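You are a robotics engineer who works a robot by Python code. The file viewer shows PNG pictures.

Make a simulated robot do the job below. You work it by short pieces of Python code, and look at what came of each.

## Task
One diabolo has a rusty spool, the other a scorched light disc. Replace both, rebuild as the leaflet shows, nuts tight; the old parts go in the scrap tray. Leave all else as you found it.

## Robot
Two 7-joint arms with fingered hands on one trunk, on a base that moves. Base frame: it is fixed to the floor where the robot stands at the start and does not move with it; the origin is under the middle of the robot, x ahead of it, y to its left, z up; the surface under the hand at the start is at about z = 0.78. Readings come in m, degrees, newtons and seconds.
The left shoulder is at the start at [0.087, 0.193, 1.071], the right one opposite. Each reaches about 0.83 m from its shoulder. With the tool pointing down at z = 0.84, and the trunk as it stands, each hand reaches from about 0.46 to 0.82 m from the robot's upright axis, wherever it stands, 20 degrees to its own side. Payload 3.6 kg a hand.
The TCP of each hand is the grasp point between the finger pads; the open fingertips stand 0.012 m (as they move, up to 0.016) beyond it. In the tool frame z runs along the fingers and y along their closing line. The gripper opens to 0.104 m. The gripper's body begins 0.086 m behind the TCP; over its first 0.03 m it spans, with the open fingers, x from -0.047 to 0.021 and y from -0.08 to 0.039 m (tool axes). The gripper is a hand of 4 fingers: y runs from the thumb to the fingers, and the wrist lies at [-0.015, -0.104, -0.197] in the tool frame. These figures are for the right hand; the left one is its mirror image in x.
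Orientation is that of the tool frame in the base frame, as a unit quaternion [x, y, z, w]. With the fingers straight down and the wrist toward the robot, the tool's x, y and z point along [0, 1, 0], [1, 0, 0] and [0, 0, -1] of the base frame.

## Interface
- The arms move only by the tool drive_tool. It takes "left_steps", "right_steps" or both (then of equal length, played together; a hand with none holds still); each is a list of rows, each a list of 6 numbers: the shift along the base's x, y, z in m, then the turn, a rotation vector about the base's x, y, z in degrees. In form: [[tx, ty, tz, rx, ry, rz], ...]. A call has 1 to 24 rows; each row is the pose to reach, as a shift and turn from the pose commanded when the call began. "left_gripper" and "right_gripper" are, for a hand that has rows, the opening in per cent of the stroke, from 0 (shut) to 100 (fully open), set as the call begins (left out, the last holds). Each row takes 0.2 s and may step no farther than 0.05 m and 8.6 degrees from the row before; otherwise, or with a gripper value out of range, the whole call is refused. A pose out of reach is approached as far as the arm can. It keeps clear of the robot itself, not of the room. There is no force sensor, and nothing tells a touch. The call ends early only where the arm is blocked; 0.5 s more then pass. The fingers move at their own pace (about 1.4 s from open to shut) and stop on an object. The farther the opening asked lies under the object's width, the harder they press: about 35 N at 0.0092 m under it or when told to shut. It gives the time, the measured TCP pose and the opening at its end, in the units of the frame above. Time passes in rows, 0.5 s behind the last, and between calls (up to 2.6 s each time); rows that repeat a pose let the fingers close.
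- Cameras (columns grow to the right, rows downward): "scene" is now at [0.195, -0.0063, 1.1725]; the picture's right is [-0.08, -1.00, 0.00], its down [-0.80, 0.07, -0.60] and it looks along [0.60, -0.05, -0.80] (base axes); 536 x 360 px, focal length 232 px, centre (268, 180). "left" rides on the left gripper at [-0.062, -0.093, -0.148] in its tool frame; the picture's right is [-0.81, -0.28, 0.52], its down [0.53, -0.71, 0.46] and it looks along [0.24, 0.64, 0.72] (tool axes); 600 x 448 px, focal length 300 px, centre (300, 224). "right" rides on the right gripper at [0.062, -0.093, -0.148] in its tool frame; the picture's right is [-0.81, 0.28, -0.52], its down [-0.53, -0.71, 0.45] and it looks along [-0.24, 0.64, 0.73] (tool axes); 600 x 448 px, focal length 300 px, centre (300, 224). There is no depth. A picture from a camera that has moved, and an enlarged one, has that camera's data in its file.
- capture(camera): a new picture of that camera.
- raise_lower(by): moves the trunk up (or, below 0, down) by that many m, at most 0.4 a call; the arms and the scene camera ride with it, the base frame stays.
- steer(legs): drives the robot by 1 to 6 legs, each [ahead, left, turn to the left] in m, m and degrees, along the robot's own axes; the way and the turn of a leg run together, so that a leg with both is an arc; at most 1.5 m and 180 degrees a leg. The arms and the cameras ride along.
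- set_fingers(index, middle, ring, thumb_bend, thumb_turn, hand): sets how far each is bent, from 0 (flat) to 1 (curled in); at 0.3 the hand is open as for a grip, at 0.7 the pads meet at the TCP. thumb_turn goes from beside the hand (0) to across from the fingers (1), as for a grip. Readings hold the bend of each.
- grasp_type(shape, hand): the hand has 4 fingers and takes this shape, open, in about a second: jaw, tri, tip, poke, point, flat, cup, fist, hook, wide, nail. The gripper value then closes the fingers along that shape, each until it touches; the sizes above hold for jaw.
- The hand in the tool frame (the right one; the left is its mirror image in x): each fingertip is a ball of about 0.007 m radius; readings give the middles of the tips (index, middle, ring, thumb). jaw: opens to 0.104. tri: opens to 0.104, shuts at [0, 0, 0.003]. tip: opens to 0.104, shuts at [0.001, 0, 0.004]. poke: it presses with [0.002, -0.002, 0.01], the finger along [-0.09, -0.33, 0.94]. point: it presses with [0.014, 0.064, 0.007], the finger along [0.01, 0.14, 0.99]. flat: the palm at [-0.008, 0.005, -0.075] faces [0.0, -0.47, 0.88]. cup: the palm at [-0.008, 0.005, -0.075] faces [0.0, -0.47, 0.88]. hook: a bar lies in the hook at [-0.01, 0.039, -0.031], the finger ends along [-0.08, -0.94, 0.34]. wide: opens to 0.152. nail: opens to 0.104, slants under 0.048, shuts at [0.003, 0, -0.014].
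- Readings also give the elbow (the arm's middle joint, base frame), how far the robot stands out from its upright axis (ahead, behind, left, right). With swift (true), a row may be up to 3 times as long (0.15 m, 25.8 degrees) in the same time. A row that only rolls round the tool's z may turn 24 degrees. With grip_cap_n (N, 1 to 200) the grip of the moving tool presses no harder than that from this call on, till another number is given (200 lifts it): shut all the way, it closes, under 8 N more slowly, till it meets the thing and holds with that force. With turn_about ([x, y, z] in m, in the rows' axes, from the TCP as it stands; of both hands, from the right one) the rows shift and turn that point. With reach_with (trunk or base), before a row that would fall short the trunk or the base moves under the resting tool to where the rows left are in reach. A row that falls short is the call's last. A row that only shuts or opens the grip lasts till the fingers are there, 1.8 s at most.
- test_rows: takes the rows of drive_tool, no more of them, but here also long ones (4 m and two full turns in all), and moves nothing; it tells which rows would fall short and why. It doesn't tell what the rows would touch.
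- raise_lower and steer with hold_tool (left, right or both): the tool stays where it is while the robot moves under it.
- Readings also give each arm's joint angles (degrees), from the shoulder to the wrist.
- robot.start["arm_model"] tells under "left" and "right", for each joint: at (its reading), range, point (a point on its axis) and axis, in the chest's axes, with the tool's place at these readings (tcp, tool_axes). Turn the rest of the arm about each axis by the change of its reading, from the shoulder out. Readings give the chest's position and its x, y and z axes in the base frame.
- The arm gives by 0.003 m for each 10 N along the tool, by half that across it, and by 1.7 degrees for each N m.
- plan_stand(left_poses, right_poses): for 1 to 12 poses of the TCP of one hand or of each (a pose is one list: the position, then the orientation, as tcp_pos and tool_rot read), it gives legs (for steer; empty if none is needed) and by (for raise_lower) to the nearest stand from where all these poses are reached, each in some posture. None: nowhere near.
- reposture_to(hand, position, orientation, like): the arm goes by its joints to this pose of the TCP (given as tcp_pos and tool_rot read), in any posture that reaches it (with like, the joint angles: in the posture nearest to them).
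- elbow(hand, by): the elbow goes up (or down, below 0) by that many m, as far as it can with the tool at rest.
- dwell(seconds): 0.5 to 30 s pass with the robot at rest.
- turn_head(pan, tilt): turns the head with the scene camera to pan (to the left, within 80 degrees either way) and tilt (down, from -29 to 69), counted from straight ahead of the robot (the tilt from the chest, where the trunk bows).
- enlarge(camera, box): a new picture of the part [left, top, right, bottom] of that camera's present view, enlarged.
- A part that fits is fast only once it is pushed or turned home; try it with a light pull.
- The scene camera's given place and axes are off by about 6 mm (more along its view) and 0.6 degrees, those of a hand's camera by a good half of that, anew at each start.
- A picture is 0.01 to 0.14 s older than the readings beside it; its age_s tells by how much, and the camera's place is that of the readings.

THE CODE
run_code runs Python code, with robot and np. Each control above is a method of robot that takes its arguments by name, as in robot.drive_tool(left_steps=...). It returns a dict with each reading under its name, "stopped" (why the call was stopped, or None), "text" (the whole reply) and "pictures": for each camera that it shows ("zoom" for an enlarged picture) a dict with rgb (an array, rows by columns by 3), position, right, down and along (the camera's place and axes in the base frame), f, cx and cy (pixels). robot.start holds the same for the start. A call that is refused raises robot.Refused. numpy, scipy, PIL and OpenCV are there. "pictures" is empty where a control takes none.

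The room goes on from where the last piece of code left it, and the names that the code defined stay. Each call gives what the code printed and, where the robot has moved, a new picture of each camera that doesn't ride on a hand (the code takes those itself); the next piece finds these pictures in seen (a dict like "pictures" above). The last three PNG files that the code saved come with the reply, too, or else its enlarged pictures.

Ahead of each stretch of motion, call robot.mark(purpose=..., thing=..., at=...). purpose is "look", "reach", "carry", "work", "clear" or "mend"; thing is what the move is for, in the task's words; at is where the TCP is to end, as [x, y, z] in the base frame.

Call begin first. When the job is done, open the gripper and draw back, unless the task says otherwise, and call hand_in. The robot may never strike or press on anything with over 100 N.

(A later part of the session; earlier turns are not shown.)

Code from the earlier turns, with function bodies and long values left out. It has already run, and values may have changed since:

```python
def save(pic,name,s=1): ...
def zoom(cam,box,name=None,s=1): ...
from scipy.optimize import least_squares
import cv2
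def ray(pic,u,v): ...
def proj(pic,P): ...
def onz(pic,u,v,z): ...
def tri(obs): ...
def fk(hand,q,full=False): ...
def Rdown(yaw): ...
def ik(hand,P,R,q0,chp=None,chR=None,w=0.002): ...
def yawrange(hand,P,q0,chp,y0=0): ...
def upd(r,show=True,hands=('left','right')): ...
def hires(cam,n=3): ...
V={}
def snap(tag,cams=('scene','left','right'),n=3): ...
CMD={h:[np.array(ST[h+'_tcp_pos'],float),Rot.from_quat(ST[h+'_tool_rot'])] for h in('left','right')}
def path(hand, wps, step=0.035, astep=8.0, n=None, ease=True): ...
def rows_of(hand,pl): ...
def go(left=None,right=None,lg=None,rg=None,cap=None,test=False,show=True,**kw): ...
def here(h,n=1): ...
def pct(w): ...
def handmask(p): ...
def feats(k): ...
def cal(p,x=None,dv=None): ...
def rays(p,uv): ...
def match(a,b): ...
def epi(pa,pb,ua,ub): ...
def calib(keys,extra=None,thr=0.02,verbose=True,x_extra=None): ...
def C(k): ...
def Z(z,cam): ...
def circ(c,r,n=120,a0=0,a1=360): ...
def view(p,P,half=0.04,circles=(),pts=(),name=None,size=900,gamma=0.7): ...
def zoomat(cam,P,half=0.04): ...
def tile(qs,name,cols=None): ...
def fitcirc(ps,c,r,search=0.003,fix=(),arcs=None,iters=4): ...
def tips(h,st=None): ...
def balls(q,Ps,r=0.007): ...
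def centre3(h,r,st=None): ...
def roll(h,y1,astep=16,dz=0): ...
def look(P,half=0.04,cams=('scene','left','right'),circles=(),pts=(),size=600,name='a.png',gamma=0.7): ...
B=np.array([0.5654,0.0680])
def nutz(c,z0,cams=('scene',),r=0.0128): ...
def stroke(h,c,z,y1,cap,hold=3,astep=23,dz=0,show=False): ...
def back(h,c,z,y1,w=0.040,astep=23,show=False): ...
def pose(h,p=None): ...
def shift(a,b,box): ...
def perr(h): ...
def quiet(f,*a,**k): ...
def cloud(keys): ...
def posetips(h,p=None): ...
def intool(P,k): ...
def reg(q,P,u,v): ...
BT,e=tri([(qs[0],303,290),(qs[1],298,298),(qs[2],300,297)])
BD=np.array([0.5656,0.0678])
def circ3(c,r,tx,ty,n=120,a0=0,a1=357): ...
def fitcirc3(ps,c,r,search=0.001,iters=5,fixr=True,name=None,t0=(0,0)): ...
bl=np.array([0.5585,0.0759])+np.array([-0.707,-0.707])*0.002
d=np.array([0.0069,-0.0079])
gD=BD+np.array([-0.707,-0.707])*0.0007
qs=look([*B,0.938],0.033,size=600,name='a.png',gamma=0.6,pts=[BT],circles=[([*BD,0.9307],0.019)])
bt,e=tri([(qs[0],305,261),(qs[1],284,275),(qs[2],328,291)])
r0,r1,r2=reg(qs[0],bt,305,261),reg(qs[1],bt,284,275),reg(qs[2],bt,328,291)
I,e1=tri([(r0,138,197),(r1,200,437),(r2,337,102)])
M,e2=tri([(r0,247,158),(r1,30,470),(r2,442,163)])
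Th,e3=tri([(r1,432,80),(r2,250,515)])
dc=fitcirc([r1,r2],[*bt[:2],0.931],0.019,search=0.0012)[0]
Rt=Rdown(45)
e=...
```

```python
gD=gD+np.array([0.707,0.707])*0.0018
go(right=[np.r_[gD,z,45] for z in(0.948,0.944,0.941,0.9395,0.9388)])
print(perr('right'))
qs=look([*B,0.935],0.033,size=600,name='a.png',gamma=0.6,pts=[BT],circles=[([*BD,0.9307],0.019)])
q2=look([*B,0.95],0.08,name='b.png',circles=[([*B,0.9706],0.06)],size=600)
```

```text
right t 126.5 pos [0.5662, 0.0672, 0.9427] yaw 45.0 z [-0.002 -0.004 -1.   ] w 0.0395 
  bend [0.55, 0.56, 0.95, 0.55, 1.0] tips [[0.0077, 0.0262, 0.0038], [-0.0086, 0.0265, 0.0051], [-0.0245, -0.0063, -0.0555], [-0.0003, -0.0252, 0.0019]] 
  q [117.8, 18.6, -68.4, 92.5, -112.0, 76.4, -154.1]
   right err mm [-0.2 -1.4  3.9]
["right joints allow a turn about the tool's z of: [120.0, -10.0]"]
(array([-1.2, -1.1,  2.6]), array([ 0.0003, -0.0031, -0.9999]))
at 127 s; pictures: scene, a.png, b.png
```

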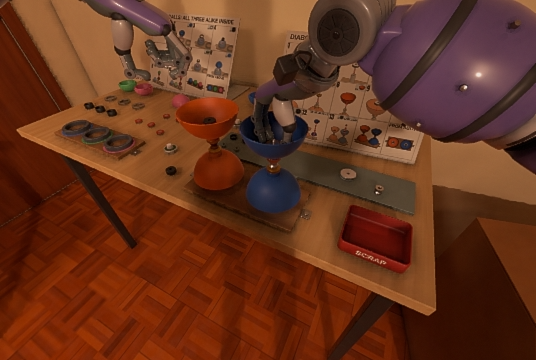

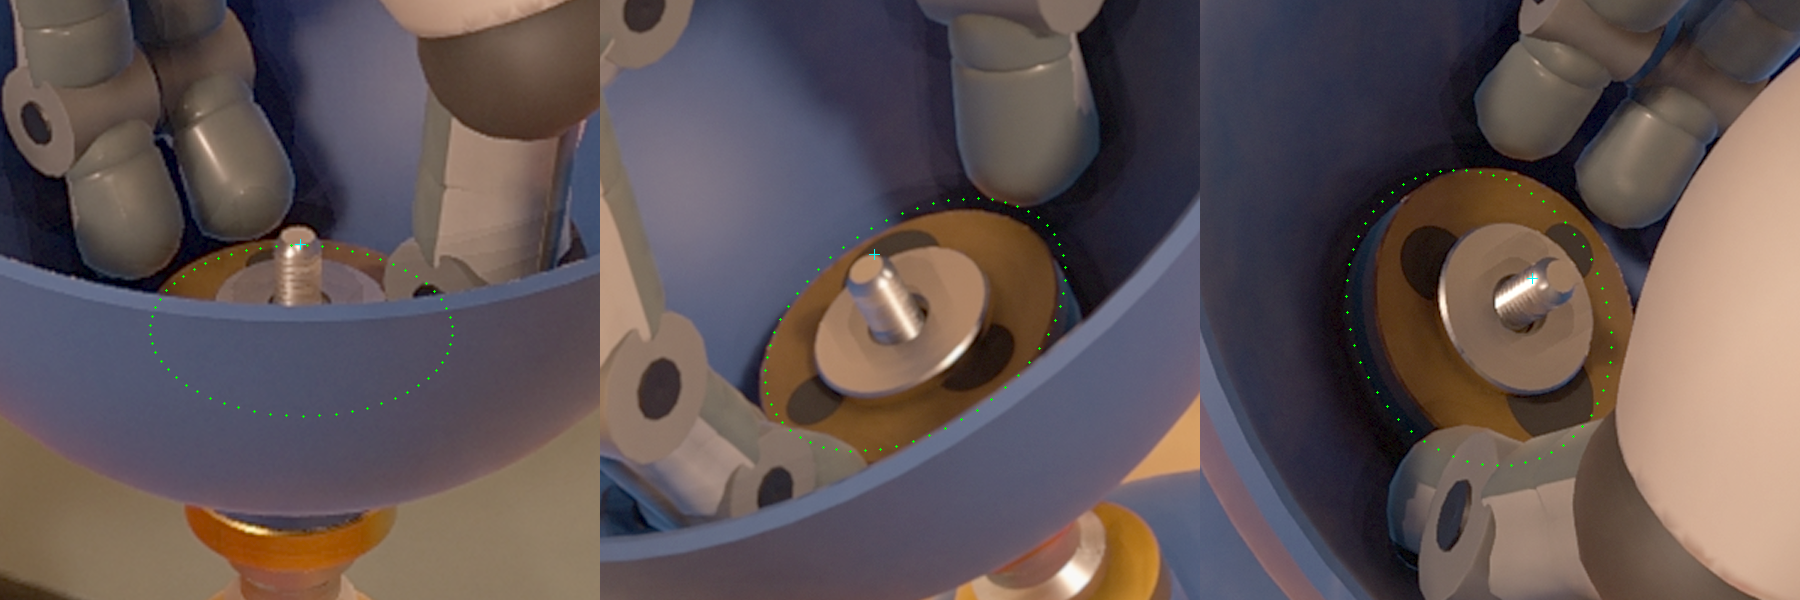

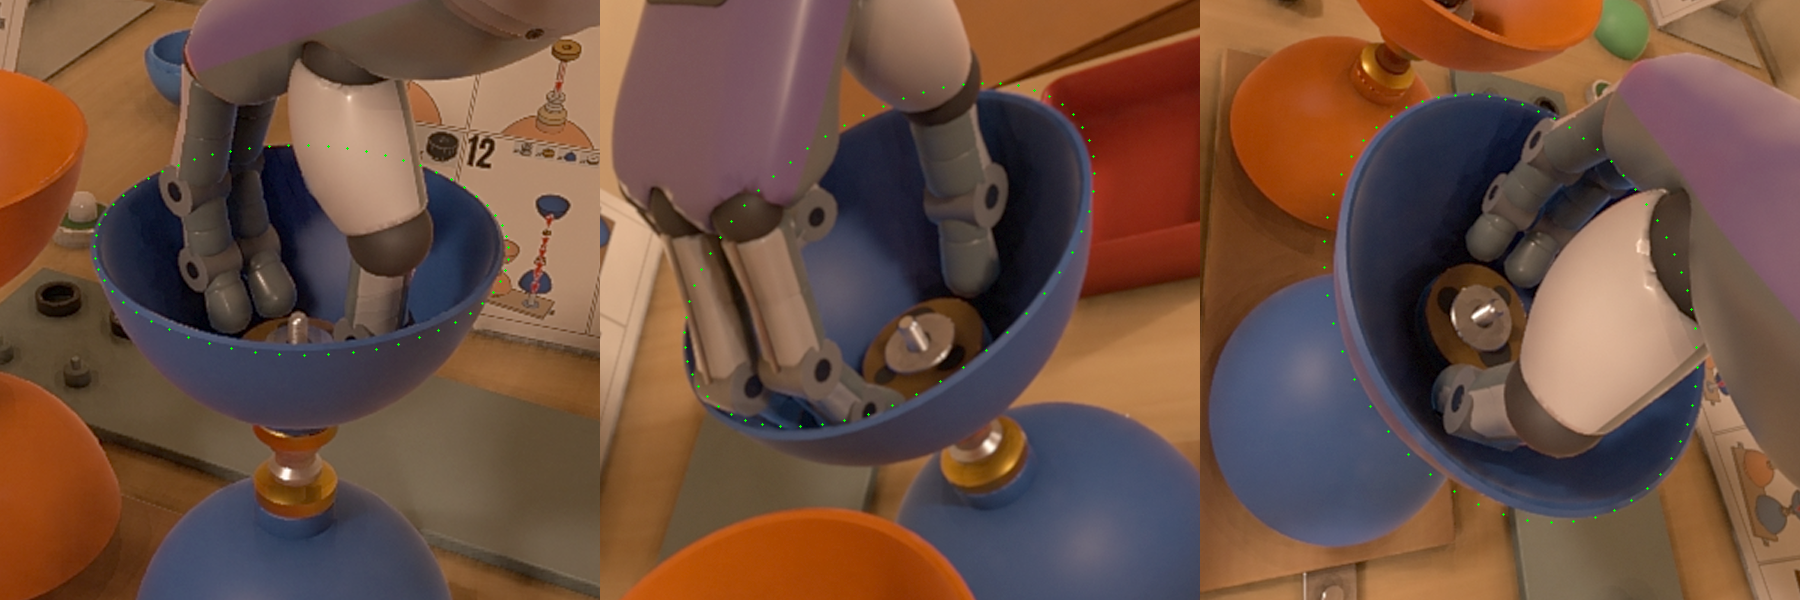

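```python
bt,e=tri([(qs[0],299,236),(qs[1],266,269),(qs[2],360,275)]);print(bt,e)
r0,r1,r2=reg(qs[0],bt,299,236),reg(qs[1],bt,266,269),reg(qs[2],bt,360,275)
I,e1=tri([(r0,127,225),(r1,205,480),(r2,330,107)]);M,e2=tri([(r0,238,188),(r2,430,175)]);Th,e3=tri([(r1,427,135),(r2,255,497)])
dc=fitcirc3([r1,r2],[*bt[:2],0.931],0.019,search=0.0015);print('disc',dc);dc=dc[0]
for n,P,e in(('I',I,e1),('M',M,e2),('T',Th,e3)): print(n,P,e,(Rt.T@(P-dc[:3])*1e3).round(1),round(np.linalg.norm(P[:2]-dc[:2])*1e3,1))
```

```text
[0.568  0.0682 0.9427] [0.0004, 0.0013, 0.0015]
disc (array([0.5679, 0.068 , 0.9307]), array([-0.1,  1. ]), np.float64(0.019), 0.07)
I [0.5794 0.0916 0.9357] [0.001, 0.0011, 0.0001] [ 8.6 24.8 -5. ] 26.2
M [0.5928 0.0797 0.9332] [0.0002, 0.0002] [-9.4 25.9 -2.5] 27.5
T [0.5483 0.0491 0.9354] [0.0004, 0.0004] [  0.5 -27.2  -4.7] 27.2
at 127 s; pictures: none, as the robot has not moved
```

```python
go(right=here('right',2),rg=0,cap=5)
print(perr('right'))
qs=look([*B,0.935],0.033,size=600,name='a.png',gamma=0.6,pts=[BT],circles=[([*BD,0.9307],0.019)])
```

```text
right t 127.7 pos [0.5678, 0.0662, 0.9411] yaw 45.0 z [ 0.  0. -1.] w 0.0314 
  bend [0.58, 0.6, 0.96, 0.58, 1.0] tips [[0.0082, 0.0228, 0.0038], [-0.0086, 0.0206, 0.0023], [-0.025, -0.0082, -0.0571], [-0.0004, -0.0205, 0.0023]] 
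  q [117.7, 18.7, -68.4, 92.7, -112.1, 76.3, -154.1]
   right err mm [ 1.4 -2.4  2.3]
["right joints allow a turn about the tool's z of: [120.0, -10.0]"]
(array([ 0. , -0.2,  2.4]), array([ 0.0005, -0.0028, -1.    ]))
at 129 s; pictures: scene, a.png
```

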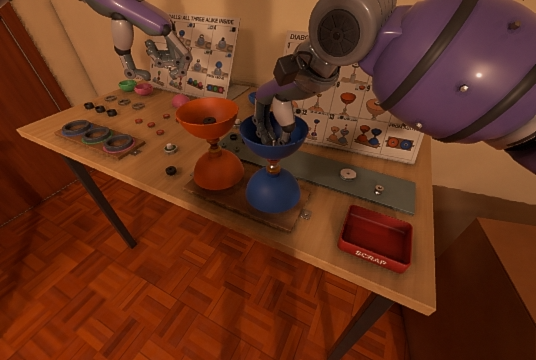

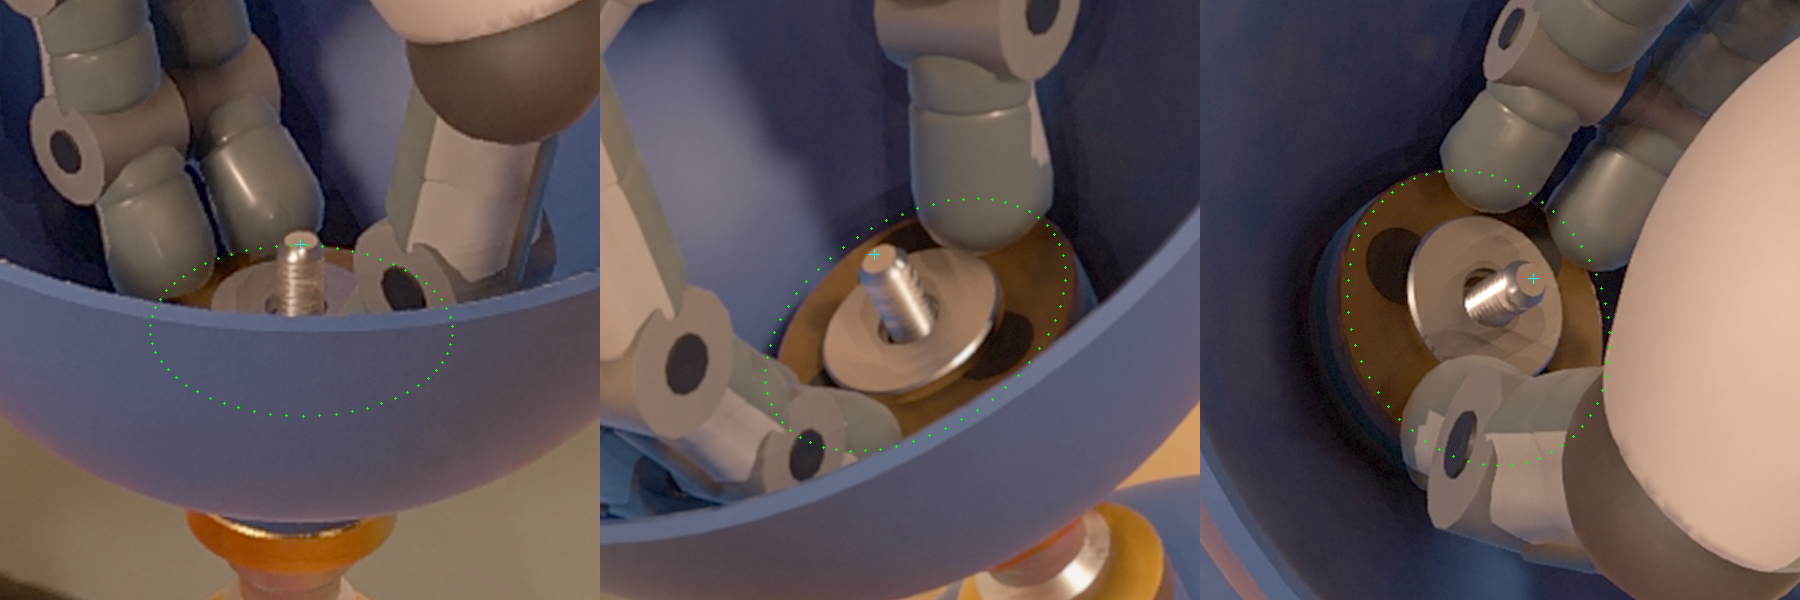

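```python
bt,e=tri([(qs[0],301,241),(qs[1],280,259),(qs[2],329,286)]);print(bt,e)
r0,r1,r2=reg(qs[0],bt,301,241),reg(qs[1],bt,280,259),reg(qs[2],bt,329,286)
I,e1=tri([(r0,162,248),(r1,243,450),(r2,297,160)]);M,e2=tri([(r0,268,205),(r2,400,217)]);Th,e3=tri([(r1,383,182),(r2,270,425)])
dc=fitcirc3([r1,r2],[*bt[:2],0.931],0.019,search=0.0015);print('disc',dc);dc=dc[0]
print('washer',fitcirc3([r1,r2],[*bt[:2],0.933],0.0108,search=0.0015))
for n,P,e in(('I',I,e1),('M',M,e2),('T',Th,e3)): print(n,P,e,(Rt.T@(P-dc[:3])*1e3).round(1),round(np.linalg.norm(P[:2]-dc[:2])*1e3,1))
qs2=look([*B,0.935],0.02,size=900,name='a.png',gamma=0.55,cams=('left','right'))
```

```text
[0.5652 0.068  0.9427] [0.0009, 0.0006, 0.0006]
disc (array([0.5645, 0.0686, 0.931 ]), array([-0.4, -0. ]), np.float64(0.019), 0.15)
washer (array([0.5652, 0.0695, 0.9334]), array([-1.9, -3.5]), np.float64(0.0108), 0.11)
I [0.5747 0.0866 0.9338] [0.0006, 0.0003, 0.0005] [ 5.5 19.9 -2.8] 20.7
M [0.5875 0.0752 0.9334] [0.0002, 0.0002] [-11.6  20.9  -2.4] 23.9
T [0.5536 0.0557 0.9372] [0.0003, 0.0003] [ -1.4 -16.8  -6.2] 16.9
at 132 s; pictures: a.png
```

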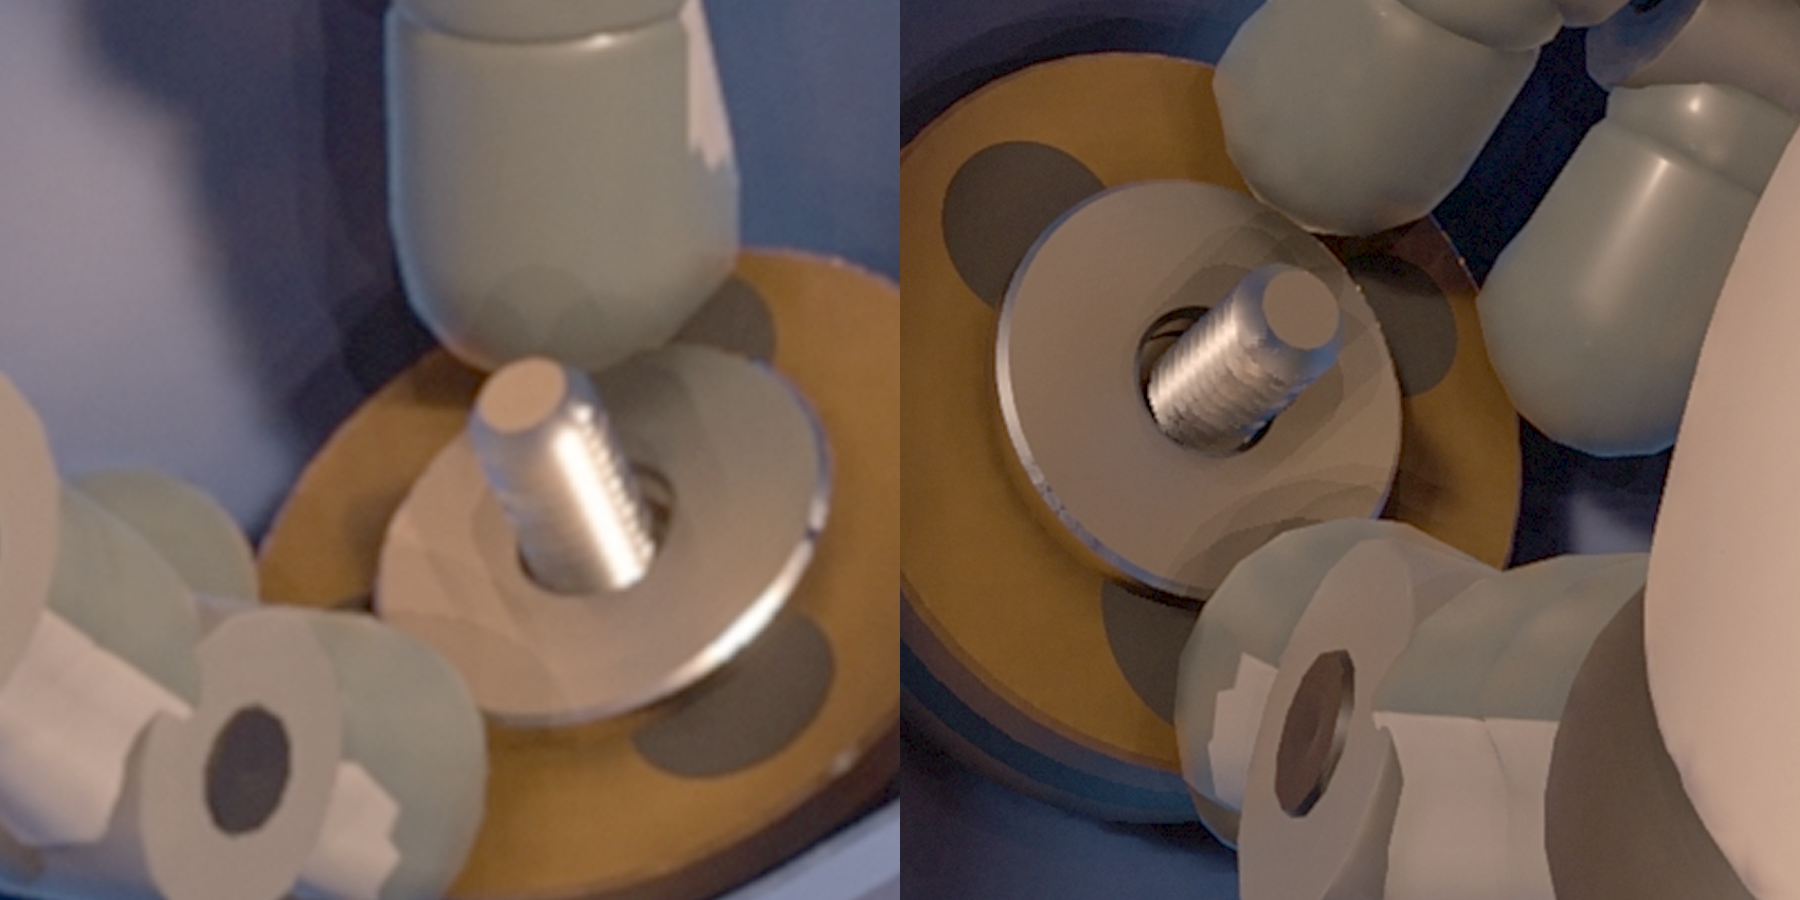

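```python
bt,e=tri([(qs2[0],520,395),(qs2[1],400,310)]);print(bt,e)
r1,r2=reg(qs2[0],bt,520,395),reg(qs2[1],bt,400,310)
dc=fitcirc3([r1,r2],[*bt[:2],0.931],0.019,search=0.0015);print('disc',dc);dc=dc[0]
print('washer',fitcirc3([r1,r2],[*bt[:2],0.933],0.0108,search=0.0015))
I,e1=tri([(r1,325,745),(r2,450,100)]);M,e2=tri([(r1,110,625),(r2,712,325)]);Th,e3=tri([(r1,560,205),(r2,430,672)])
for n,P,e in(('I',I,e1),('M',M,e2),('T',Th,e3)): print(n,P,e,(Rt.T@(P-dc[:3])*1e3).round(1),round(np.linalg.norm(P[:2]-dc[:2])*1e3,1))
print(pose('right'))
```

```text
[0.56   0.0742 0.9424] [0.0004, 0.0004]
disc (array([0.5603, 0.074 , 0.9299]), array([-3.7, -3.8]), np.float64(0.019), 0.1)
washer (array([0.5601, 0.0741, 0.932 ]), array([-4.2, -6.5]), np.float64(0.0108), 0.09)
I [0.5728 0.085  0.9362] [0.0004, 0.0004] [-1.  16.6 -6.3] 16.7
M [0.5838 0.0699 0.9349] [0.0, 0.0] [-19.5  13.7  -5. ] 23.8
T [0.5577 0.058  0.9378] [0.0005, 0.0005] [ -9.5 -13.1  -7.9] 16.2
(array([0.5664, 0.0677, 0.942 ]), array([[-0.7056,  0.7086,  0.0015],
       [ 0.7087,  0.7056, -0.0006],
       [-0.0014,  0.0007, -1.    ]]))
at 134 s; pictures: none, as the robot has not moved
```

```python
robot.mark(purpose='mend',thing='blue diabolo',at=[*B,0.998])
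p0=CMD['right'][0].copy()
d=np.array([0.0052,-0.0060,0])
pr=[np.r_[p0+d*s+[0,0,dz],45] for s,dz in((0.1,0.001),(0.4,0.0015),(0.7,0.0015),(1.0,0.0015),(1,0.003),(1,0.007),(1,0.016))]+[np.r_[B+[0.003,-0.003],0.98,45],np.r_[B,0.998,45]]
go(right=pr,rg=pct(0.021))
qs=look([*B,0.94],0.035,name='a.png',circles=[([*BD,0.9307],0.019)],pts=[BT])
```

```text
right t 136.8 pos [0.564, 0.0667, 0.9982] yaw 45.0 z [ 0.    -0.004 -1.   ] w 0.0214 
  bend [0.62, 0.62, 0.95, 0.62, 1.0] tips [[0.0095, 0.018, 0.0048], [-0.0078, 0.0178, 0.0038], [-0.0255, -0.0072, -0.0562], [-0.0004, -0.0193, 0.0029]] 
  q [123.7, 17.1, -65.6, 89.6, -107.0, 81.0, -155.0]
   right err mm [-1.4 -1.3  0.2]
["right joints allow a turn about the tool's z of: [120.0, -10.0]"]
at 137 s; pictures: scene, a.png
```

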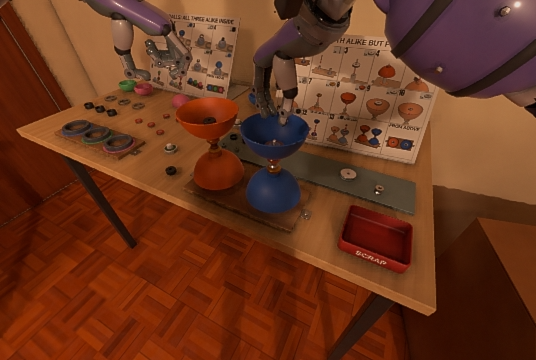

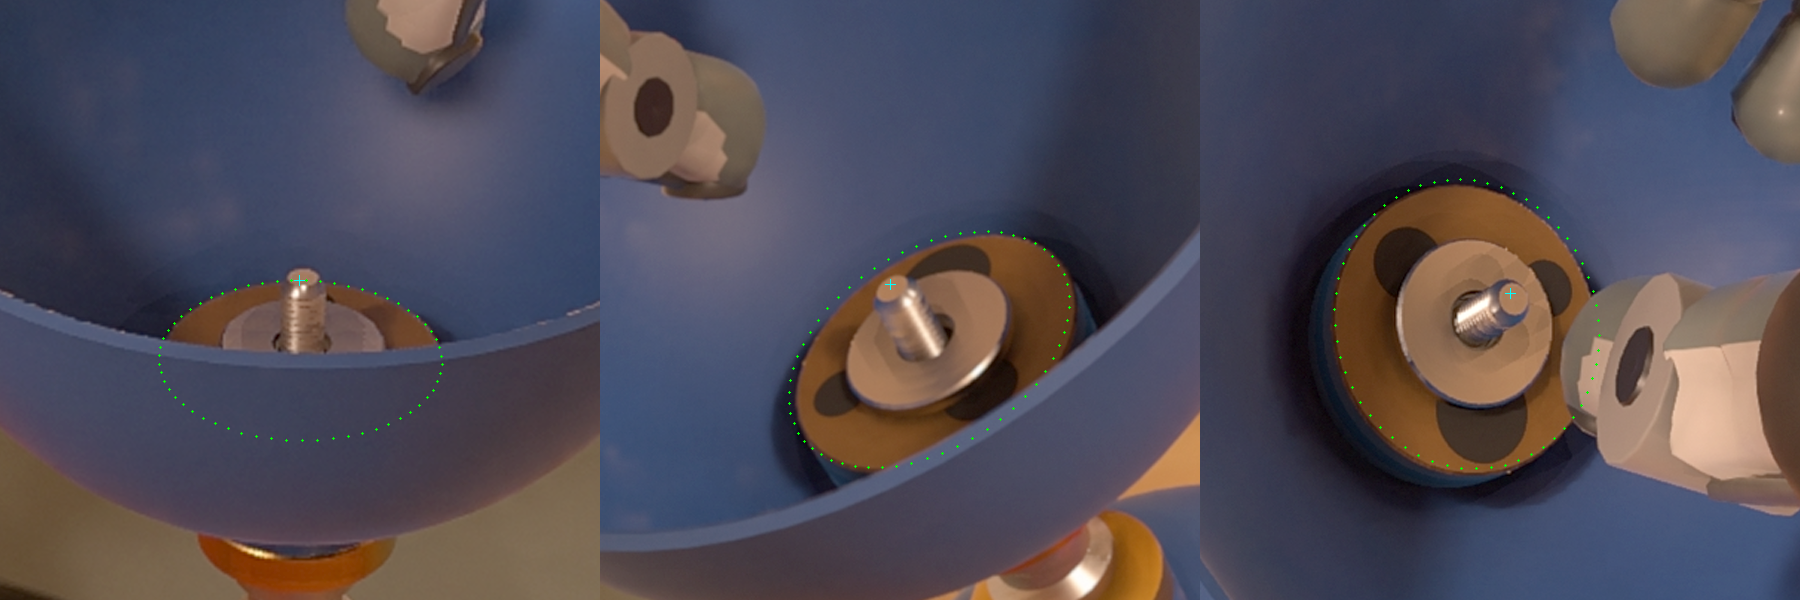

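```python
robot.mark(purpose='reach',thing='scorched light disc',at=[*B,0.94])
upd(robot.grasp_type(shape='tip',hand='right'),False)
gD=BD+[0.0003,0.0008]
pr=[np.r_[B+(gD-B)*s,z,45] for s,z in((0.2,0.997),(0.5,0.994),(0.8,0.991),(1,0.987),(1,0.975),(1,0.962),(1,0.952),(1,0.9465))]
go(right=pr,rg=pct(0.038),cap=4)
print(perr('right'))
qs=look([*B,0.936],0.033,size=900,name='a.png',gamma=0.55,cams=('left','right'))
```

```text
right t 139.7 pos [0.566, 0.067, 0.9478] yaw 45.0 z [ 0.    -0.004 -1.   ] w 0.038 
  bend [0.55, 0.93, 0.95, 0.55, 1.0] tips [[0.0, 0.0265, 0.0043], [-0.0092, -0.0031, -0.0466], [-0.0255, -0.0072, -0.0562], [0.0004, -0.0271, 0.0028]] 
  q [118.7, 18.5, -68.4, 92.3, -111.1, 76.7, -154.1]
   right err mm [ 0.1 -1.6  1.3]
["right joints allow a turn about the tool's z of: [120.0, -10.0]"]
(array([ 0.1, -1.5,  0.6]), array([-0.0012, -0.0051, -1.    ]))
at 140 s; pictures: scene, a.png
```

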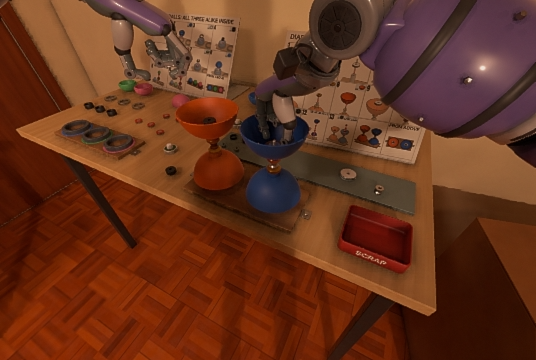

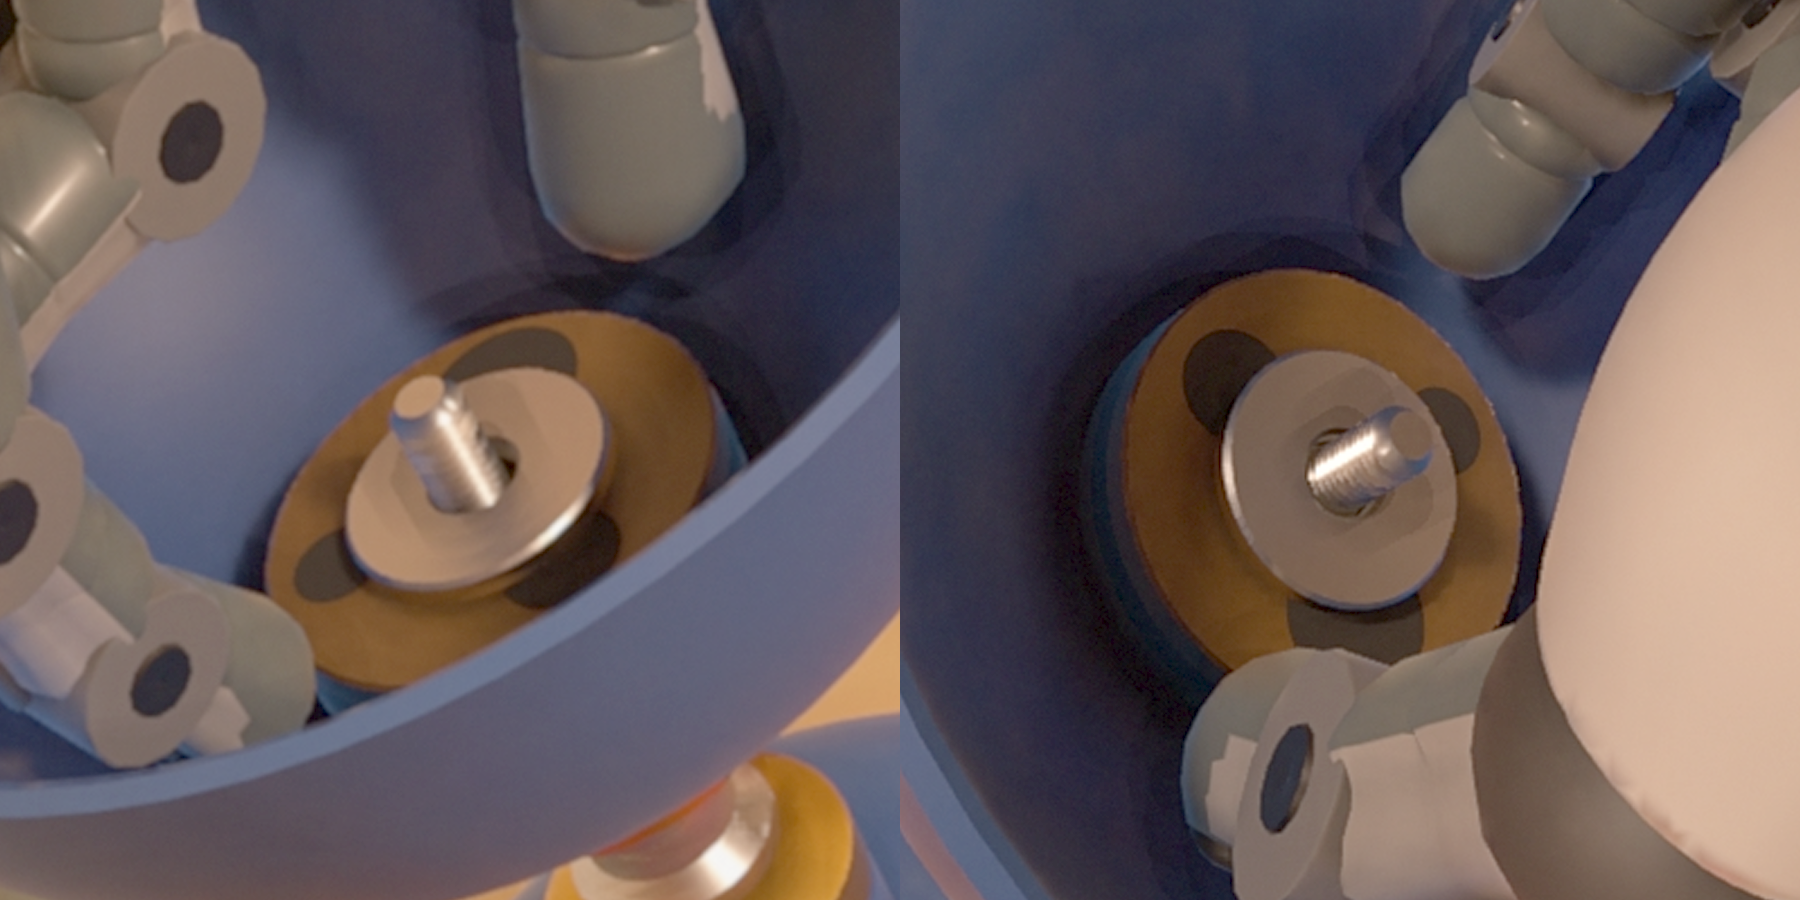

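```python
def sphere(obs,P0,r0=0.0072):
    rs=[ray(q,u,v) for q,pts in obs for u,v in pts]
    f=lambda x:np.r_[[(np.linalg.norm(np.cross(x[:3]-o,d))-x[3])*1e3 for o,d in rs],(x[3]-r0)*1e3*0.3]
    s=least_squares(f,np.r_[P0,r0],x_scale=0.001);return s.x[:3],round(s.x[3]*1e3,1),np.abs(s.fun).max().round(2)
bt,e=tri([(qs[0],419,397),(qs[1],512,436)]);print(bt,e)
r1,r2=reg(qs[0],bt,419,397),reg(qs[1],bt,512,436)
dc=fitcirc3([r1,r2],[*bt[:2],0.931],0.019,search=0.0015);print('disc',dc);dc=dc[0]
T=posetips('right')
I=sphere([(r1,[(265,597),(295,620),(310,650),(315,690),(305,722)]),(r2,[(503,180),(502,215),(515,245),(545,270),(580,278),(615,268),(640,250)])],T[0])
Th=sphere([(r1,[(533,190),(545,215),(570,240),(600,255),(630,261),(665,250),(700,228),(730,190)]),(r2,[(283,770),(285,735),(300,705),(330,672),(284,800)])],T[3])
for n,(P,r_,e) in(('I',I),('T',Th)): print(n,P,r_,e,(Rt.T@(P-dc[:3])*1e3).round(1),round(np.linalg.norm(P[:2]-dc[:2])*1e3,1))
```

```text
[0.5664 0.0669 0.942 ] [0.0009, 0.0009]
disc (array([0.5657, 0.067 , 0.9298]), array([-0.5,  0.1]), np.float64(0.019), 0.09)
I [0.5855 0.0853 0.9385] 7.0 0.15 [-1.1 26.9 -8.7] 26.9
T [0.5471 0.0469 0.9401] 8.6 0.41 [ -1.1 -27.3 -10.3] 27.3
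at 140 s; pictures: none, as the robot has not moved
```

```python
gD=gD+(Rt@np.array([0.0010,-0.0002,0]))[:2]
go(right=[np.r_[gD,z,45] for z in(0.9462,0.945,0.943,0.941,0.9395,0.9392)],rg=pct(0.0349))
print(perr('right'))
qs=look([*B,0.936],0.033,size=900,name='a.png',gamma=0.55,cams=('left','right'))
```

```text
right t 141.0 pos [0.5646, 0.0666, 0.9406] yaw 45.0 z [ 0.001 -0.003 -1.   ] w 0.0351 
  bend [0.56, 0.93, 0.95, 0.56, 1.0] tips [[-0.0003, 0.0237, 0.0044], [-0.0077, -0.0036, -0.0469], [-0.0253, -0.0063, -0.0546], [-0.0007, -0.0245, 0.0038]] 
  q [118.0, 18.7, -68.8, 92.7, -111.8, 76.1, -153.8]
   right err mm [-0.5 -2.6  1.4]
["right joints allow a turn about the tool's z of: [120.0, -10.0]"]
(array([ 0.2, -0.6,  1.5]), array([-0.0011, -0.0021, -1.0001]))
at 141 s; pictures: scene, a.png
```

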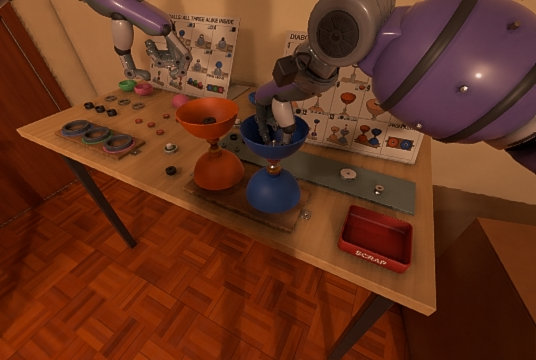

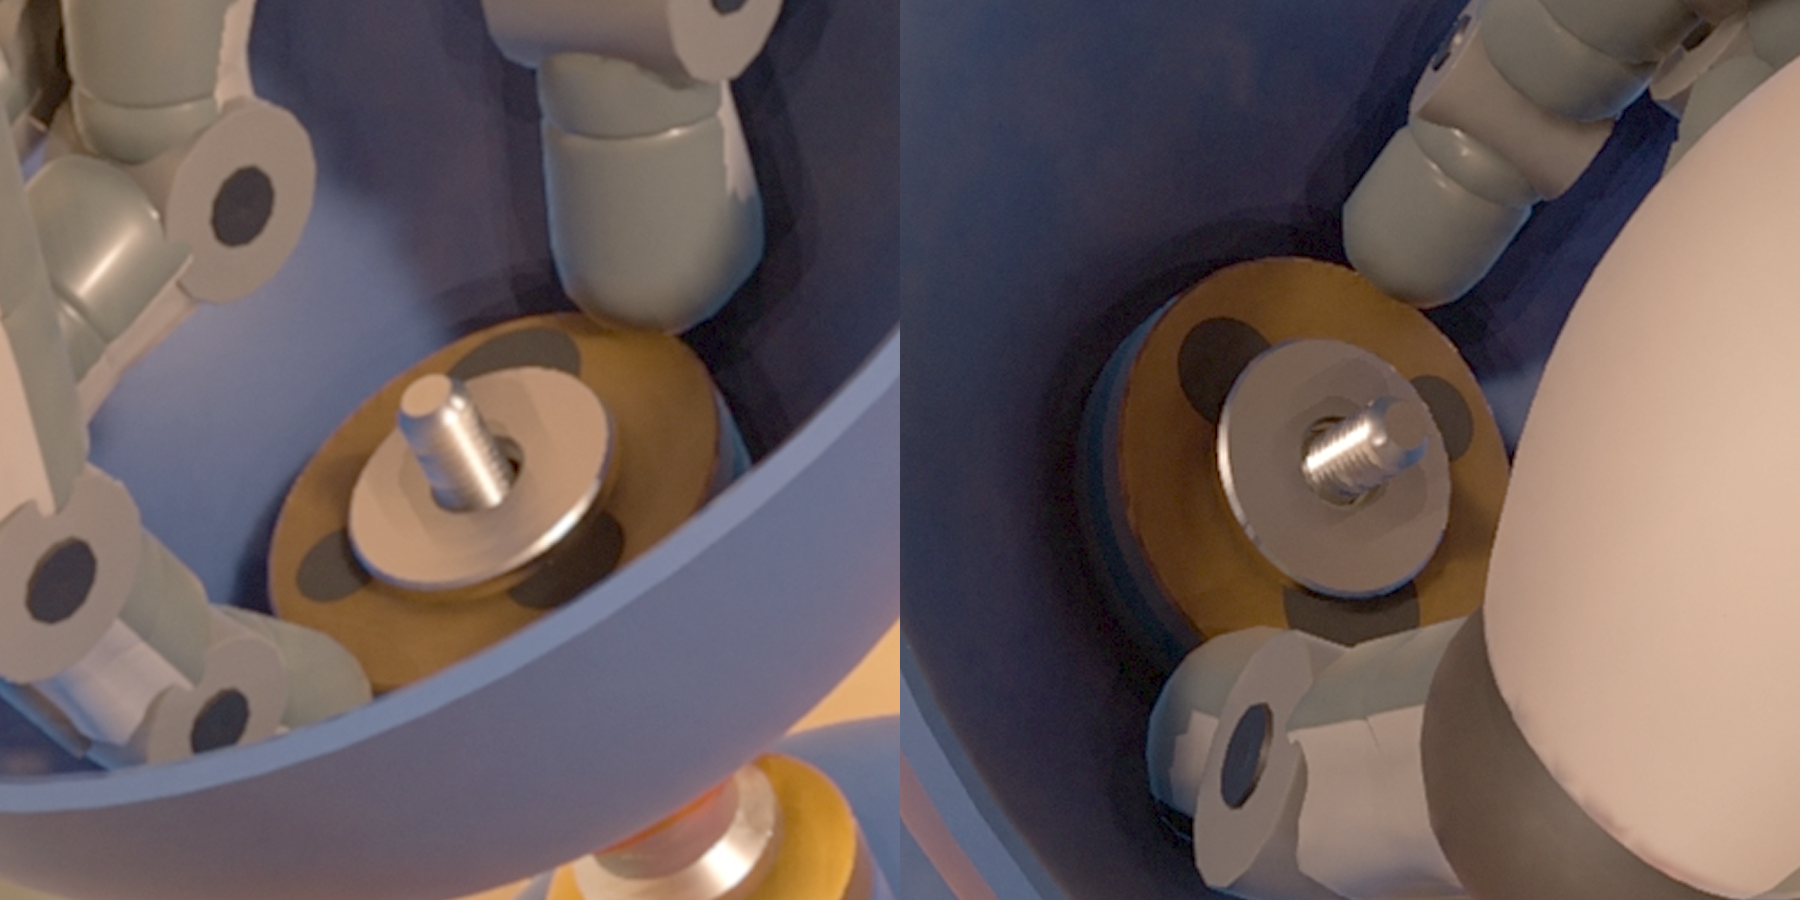

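```python
bt,e=tri([(qs[0],426,396),(qs[1],506,426)]);print(bt,e)
r1,r2=reg(qs[0],bt,426,396),reg(qs[1],bt,506,426)
dc=fitcirc3([r1,r2],[*bt[:2],0.931],0.019,search=0.0015);print('disc',dc);dc=dc[0]
T=posetips('right')
I=sphere([(r1,[(325,636),(350,655),(365,675),(372,695)]),(r2,[(444,210),(443,240),(455,270),(525,306),(560,298),(585,275)])],T[0],0.007)
Th=sphere([(r1,[(555,270),(567,295),(595,318),(680,333),(715,310),(748,275)]),(r2,[(247,745),(250,710),(265,680),(295,650),(248,775)])],T[3],0.0086)
for n,(P,r_,e) in(('I',I),('T',Th)):
    d=Rt.T@(P-dc[:3])*1e3;rr=np.hypot(d[0],d[1]);print(n,P,r_,e,d.round(1),round(rr,1),'dist',round(np.hypot(rr-19,d[2]),1),'theta',round(np.degrees(np.arctan2(-d[2],rr-19))))
```

```text
[0.5657 0.0677 0.9426] [0.0009, 0.0009]
disc (array([0.5653, 0.0681, 0.9306]), array([-0.3,  0. ]), np.float64(0.019), 0.11)
I [0.5833 0.0855 0.9328] 7.2 0.08 [-0.4 25.  -2.2] 25.0 dist 6.4 theta 20
T [0.5477 0.0495 0.9345] 8.7 0.26 [ -0.7 -25.6  -3.9] 25.6 dist 7.7 theta 30
at 141 s; pictures: none, as the robot has not moved
```

```python
robot.mark(purpose='carry',thing='scorched light disc with the washer on it',at=[0.675,-0.048,0.805])
go(right=[np.r_[gD,z,45] for z in(0.9387,0.9387,0.9387,0.940,0.9425,0.945,0.947)],rg=pct(0.0312),cap=5)
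print(perr('right'))
qs=look([*B,0.94],0.033,size=900,name='a.png',gamma=0.55,cams=('left','right'))
RZ1=zoomat('right',[*B,0.94],0.025)
```

```text
right t 142.9 pos [0.5656, 0.0675, 0.948] yaw 45.0 z [-0.002 -0.004 -1.   ] w 0.0307 
  bend [0.58, 0.94, 0.96, 0.58, 1.0] tips [[0.0, 0.0218, 0.0047], [-0.009, -0.0032, -0.0482], [-0.0251, -0.0074, -0.0556], [0.0, -0.0233, 0.0024]] 
  q [118.8, 18.4, -68.5, 92.4, -111.2, 76.8, -153.8]
   right err mm [ 0.5 -1.7  1. ]
["right joints allow a turn about the tool's z of: [120.0, -10.0]"]
(array([-0.6,  1.7, -0.5]), array([-0.0016, -0.0038, -1.    ]))
at 143 s; pictures: scene, a.png
```

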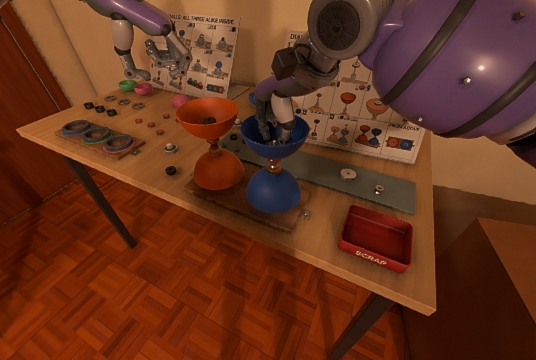

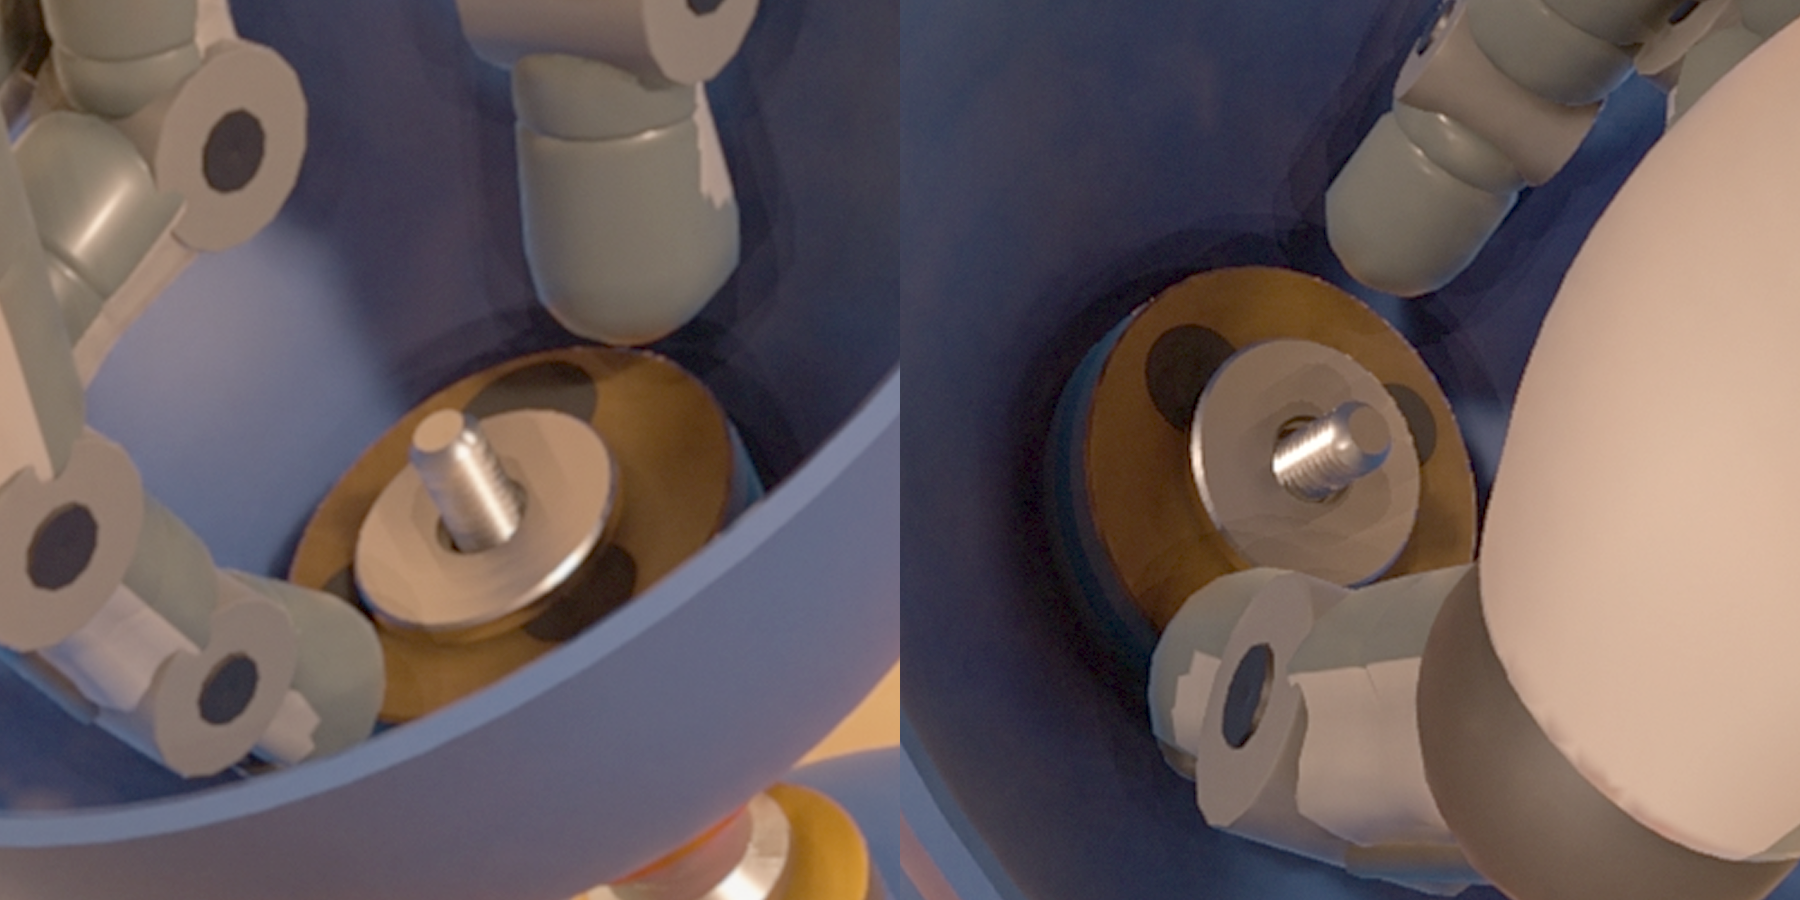

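```python
def ortho(p,c,half=0.03,size=600,gamma=0.55,sphere_=False):
    g=(np.arange(size)+.5)/size*2*half-half
    X,Y=np.meshgrid(-g,-g,indexing='ij')
    Zz=np.full_like(X,c[2])
    if sphere_:
        rr=np.hypot(X,Y);Zz=np.interp(rr,[0,0.0195,0.0196,0.022,0.033,0.043,0.0495,0.054,0.057,0.1],[0.9305,0.9305,0.921,0.922,0.93,0.94,0.95,0.96,0.9706,0.9706])
    P=np.stack([c[0]+X,c[1]+Y,Zz],-1);uv=proj(p,P.reshape(-1,3)).reshape(size,size,2)-.5
    im=cv2.remap(p['rgb'],uv[...,0].astype(np.float32),uv[...,1].astype(np.float32),cv2.INTER_CUBIC)
    return {'ov':(255*(im/255.)**gamma).astype(np.uint8)}
V['Rj']=hires('right');V['Lj']=hires('left')
tile([ortho(C(k),[*BD,0.9305],0.06,sphere_=True) for k in('Ra','Lh','Rj','Rb','Ri','Lj')],'a.png',3)
```

```text
at 143 s; pictures: a.png
```

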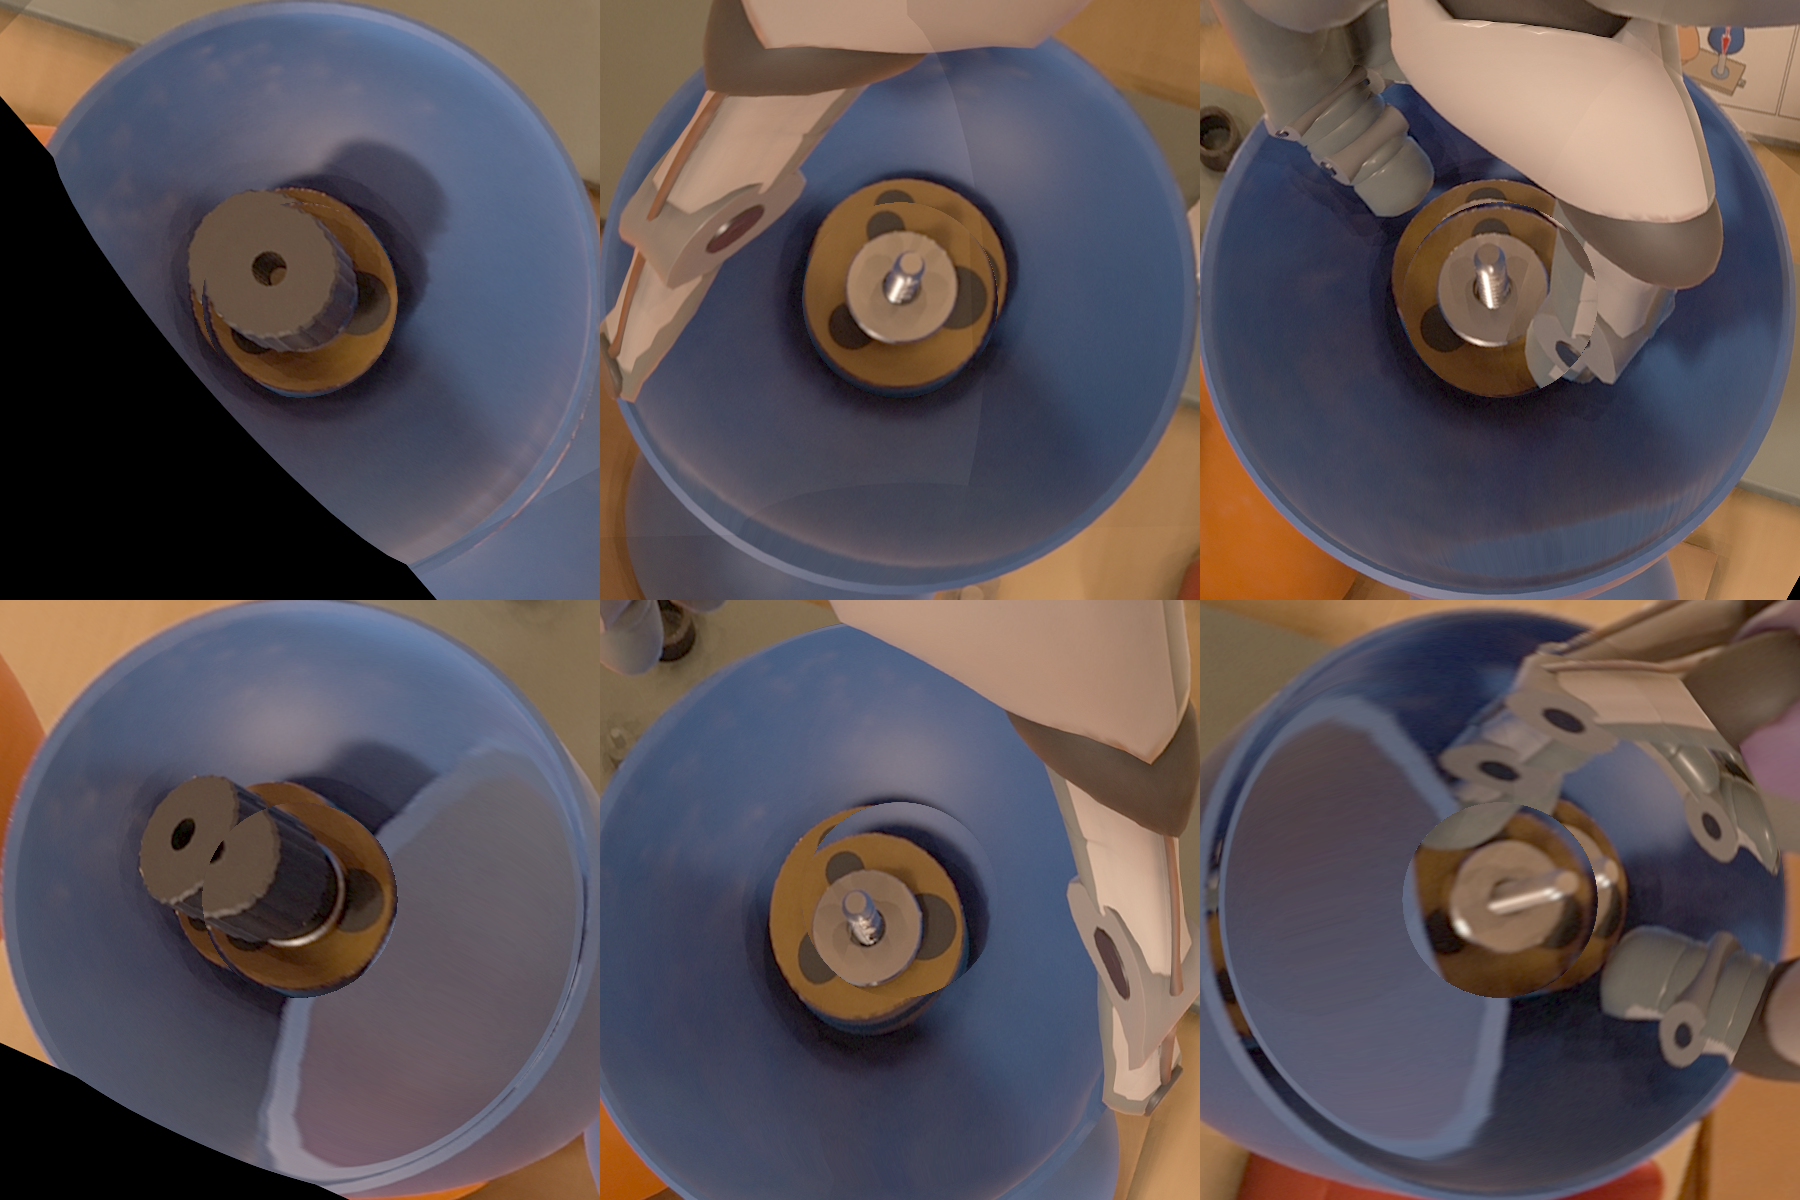

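```python
robot.mark(purpose='mend',thing='scorched light disc',at=[*gD,0.94])
go(right=[np.r_[gD,z,45] for z in(0.947,0.9455,0.943,0.941,0.9395,0.9388)],rg=pct(0.0358),show=True)
print(perr('right'))
go(right=here('right',3),rg=pct(0.0265),cap=14)
print(perr('right'))
qs=look([*B,0.936],0.033,size=900,name='a.png',gamma=0.55,cams=('left','right'))
```

```text
right t 144.5 pos [0.5644, 0.0679, 0.9406] yaw 45.0 z [-0.002 -0.004 -1.   ] w 0.0359 
  bend [0.56, 0.93, 0.95, 0.56, 1.0] tips [[-0.0005, 0.0245, 0.0036], [-0.0091, -0.0046, -0.0467], [-0.0251, -0.0074, -0.0556], [0.0005, -0.0249, 0.0029]] 
  q [118.0, 18.7, -68.9, 92.8, -111.8, 76.1, -153.7]
   right err mm [-0.7 -1.3  1.8]
["right joints allow a turn about the tool's z of: [120.0, -10.0]"]
(array([-0.6, -1.7,  1.4]), array([-0.0013, -0.0029, -0.9999]))
right t 146.0 pos [0.5646, 0.0676, 0.9435] yaw 45.0 z [ 0.003 -0.003 -1.   ] w 0.0219 
  bend [0.67, 0.99, 1.0, 0.63, 1.0] tips [[0.0014, 0.0136, 0.0024], [-0.0081, -0.0028, -0.0563], [-0.0253, -0.0057, -0.0645], [0.0, -0.0108, 0.0016]] 
  q [118.2, 18.7, -68.8, 92.8, -111.9, 76.2, -153.7]
   right err mm [-0.5 -1.6  4.7]
["right joints allow a turn about the tool's z of: [120.0, -10.0]"]
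(array([-0. , -1.6,  3.6]), array([ 0.0002, -0.0051, -1.    ]))
at 147 s; pictures: scene, a.png
```

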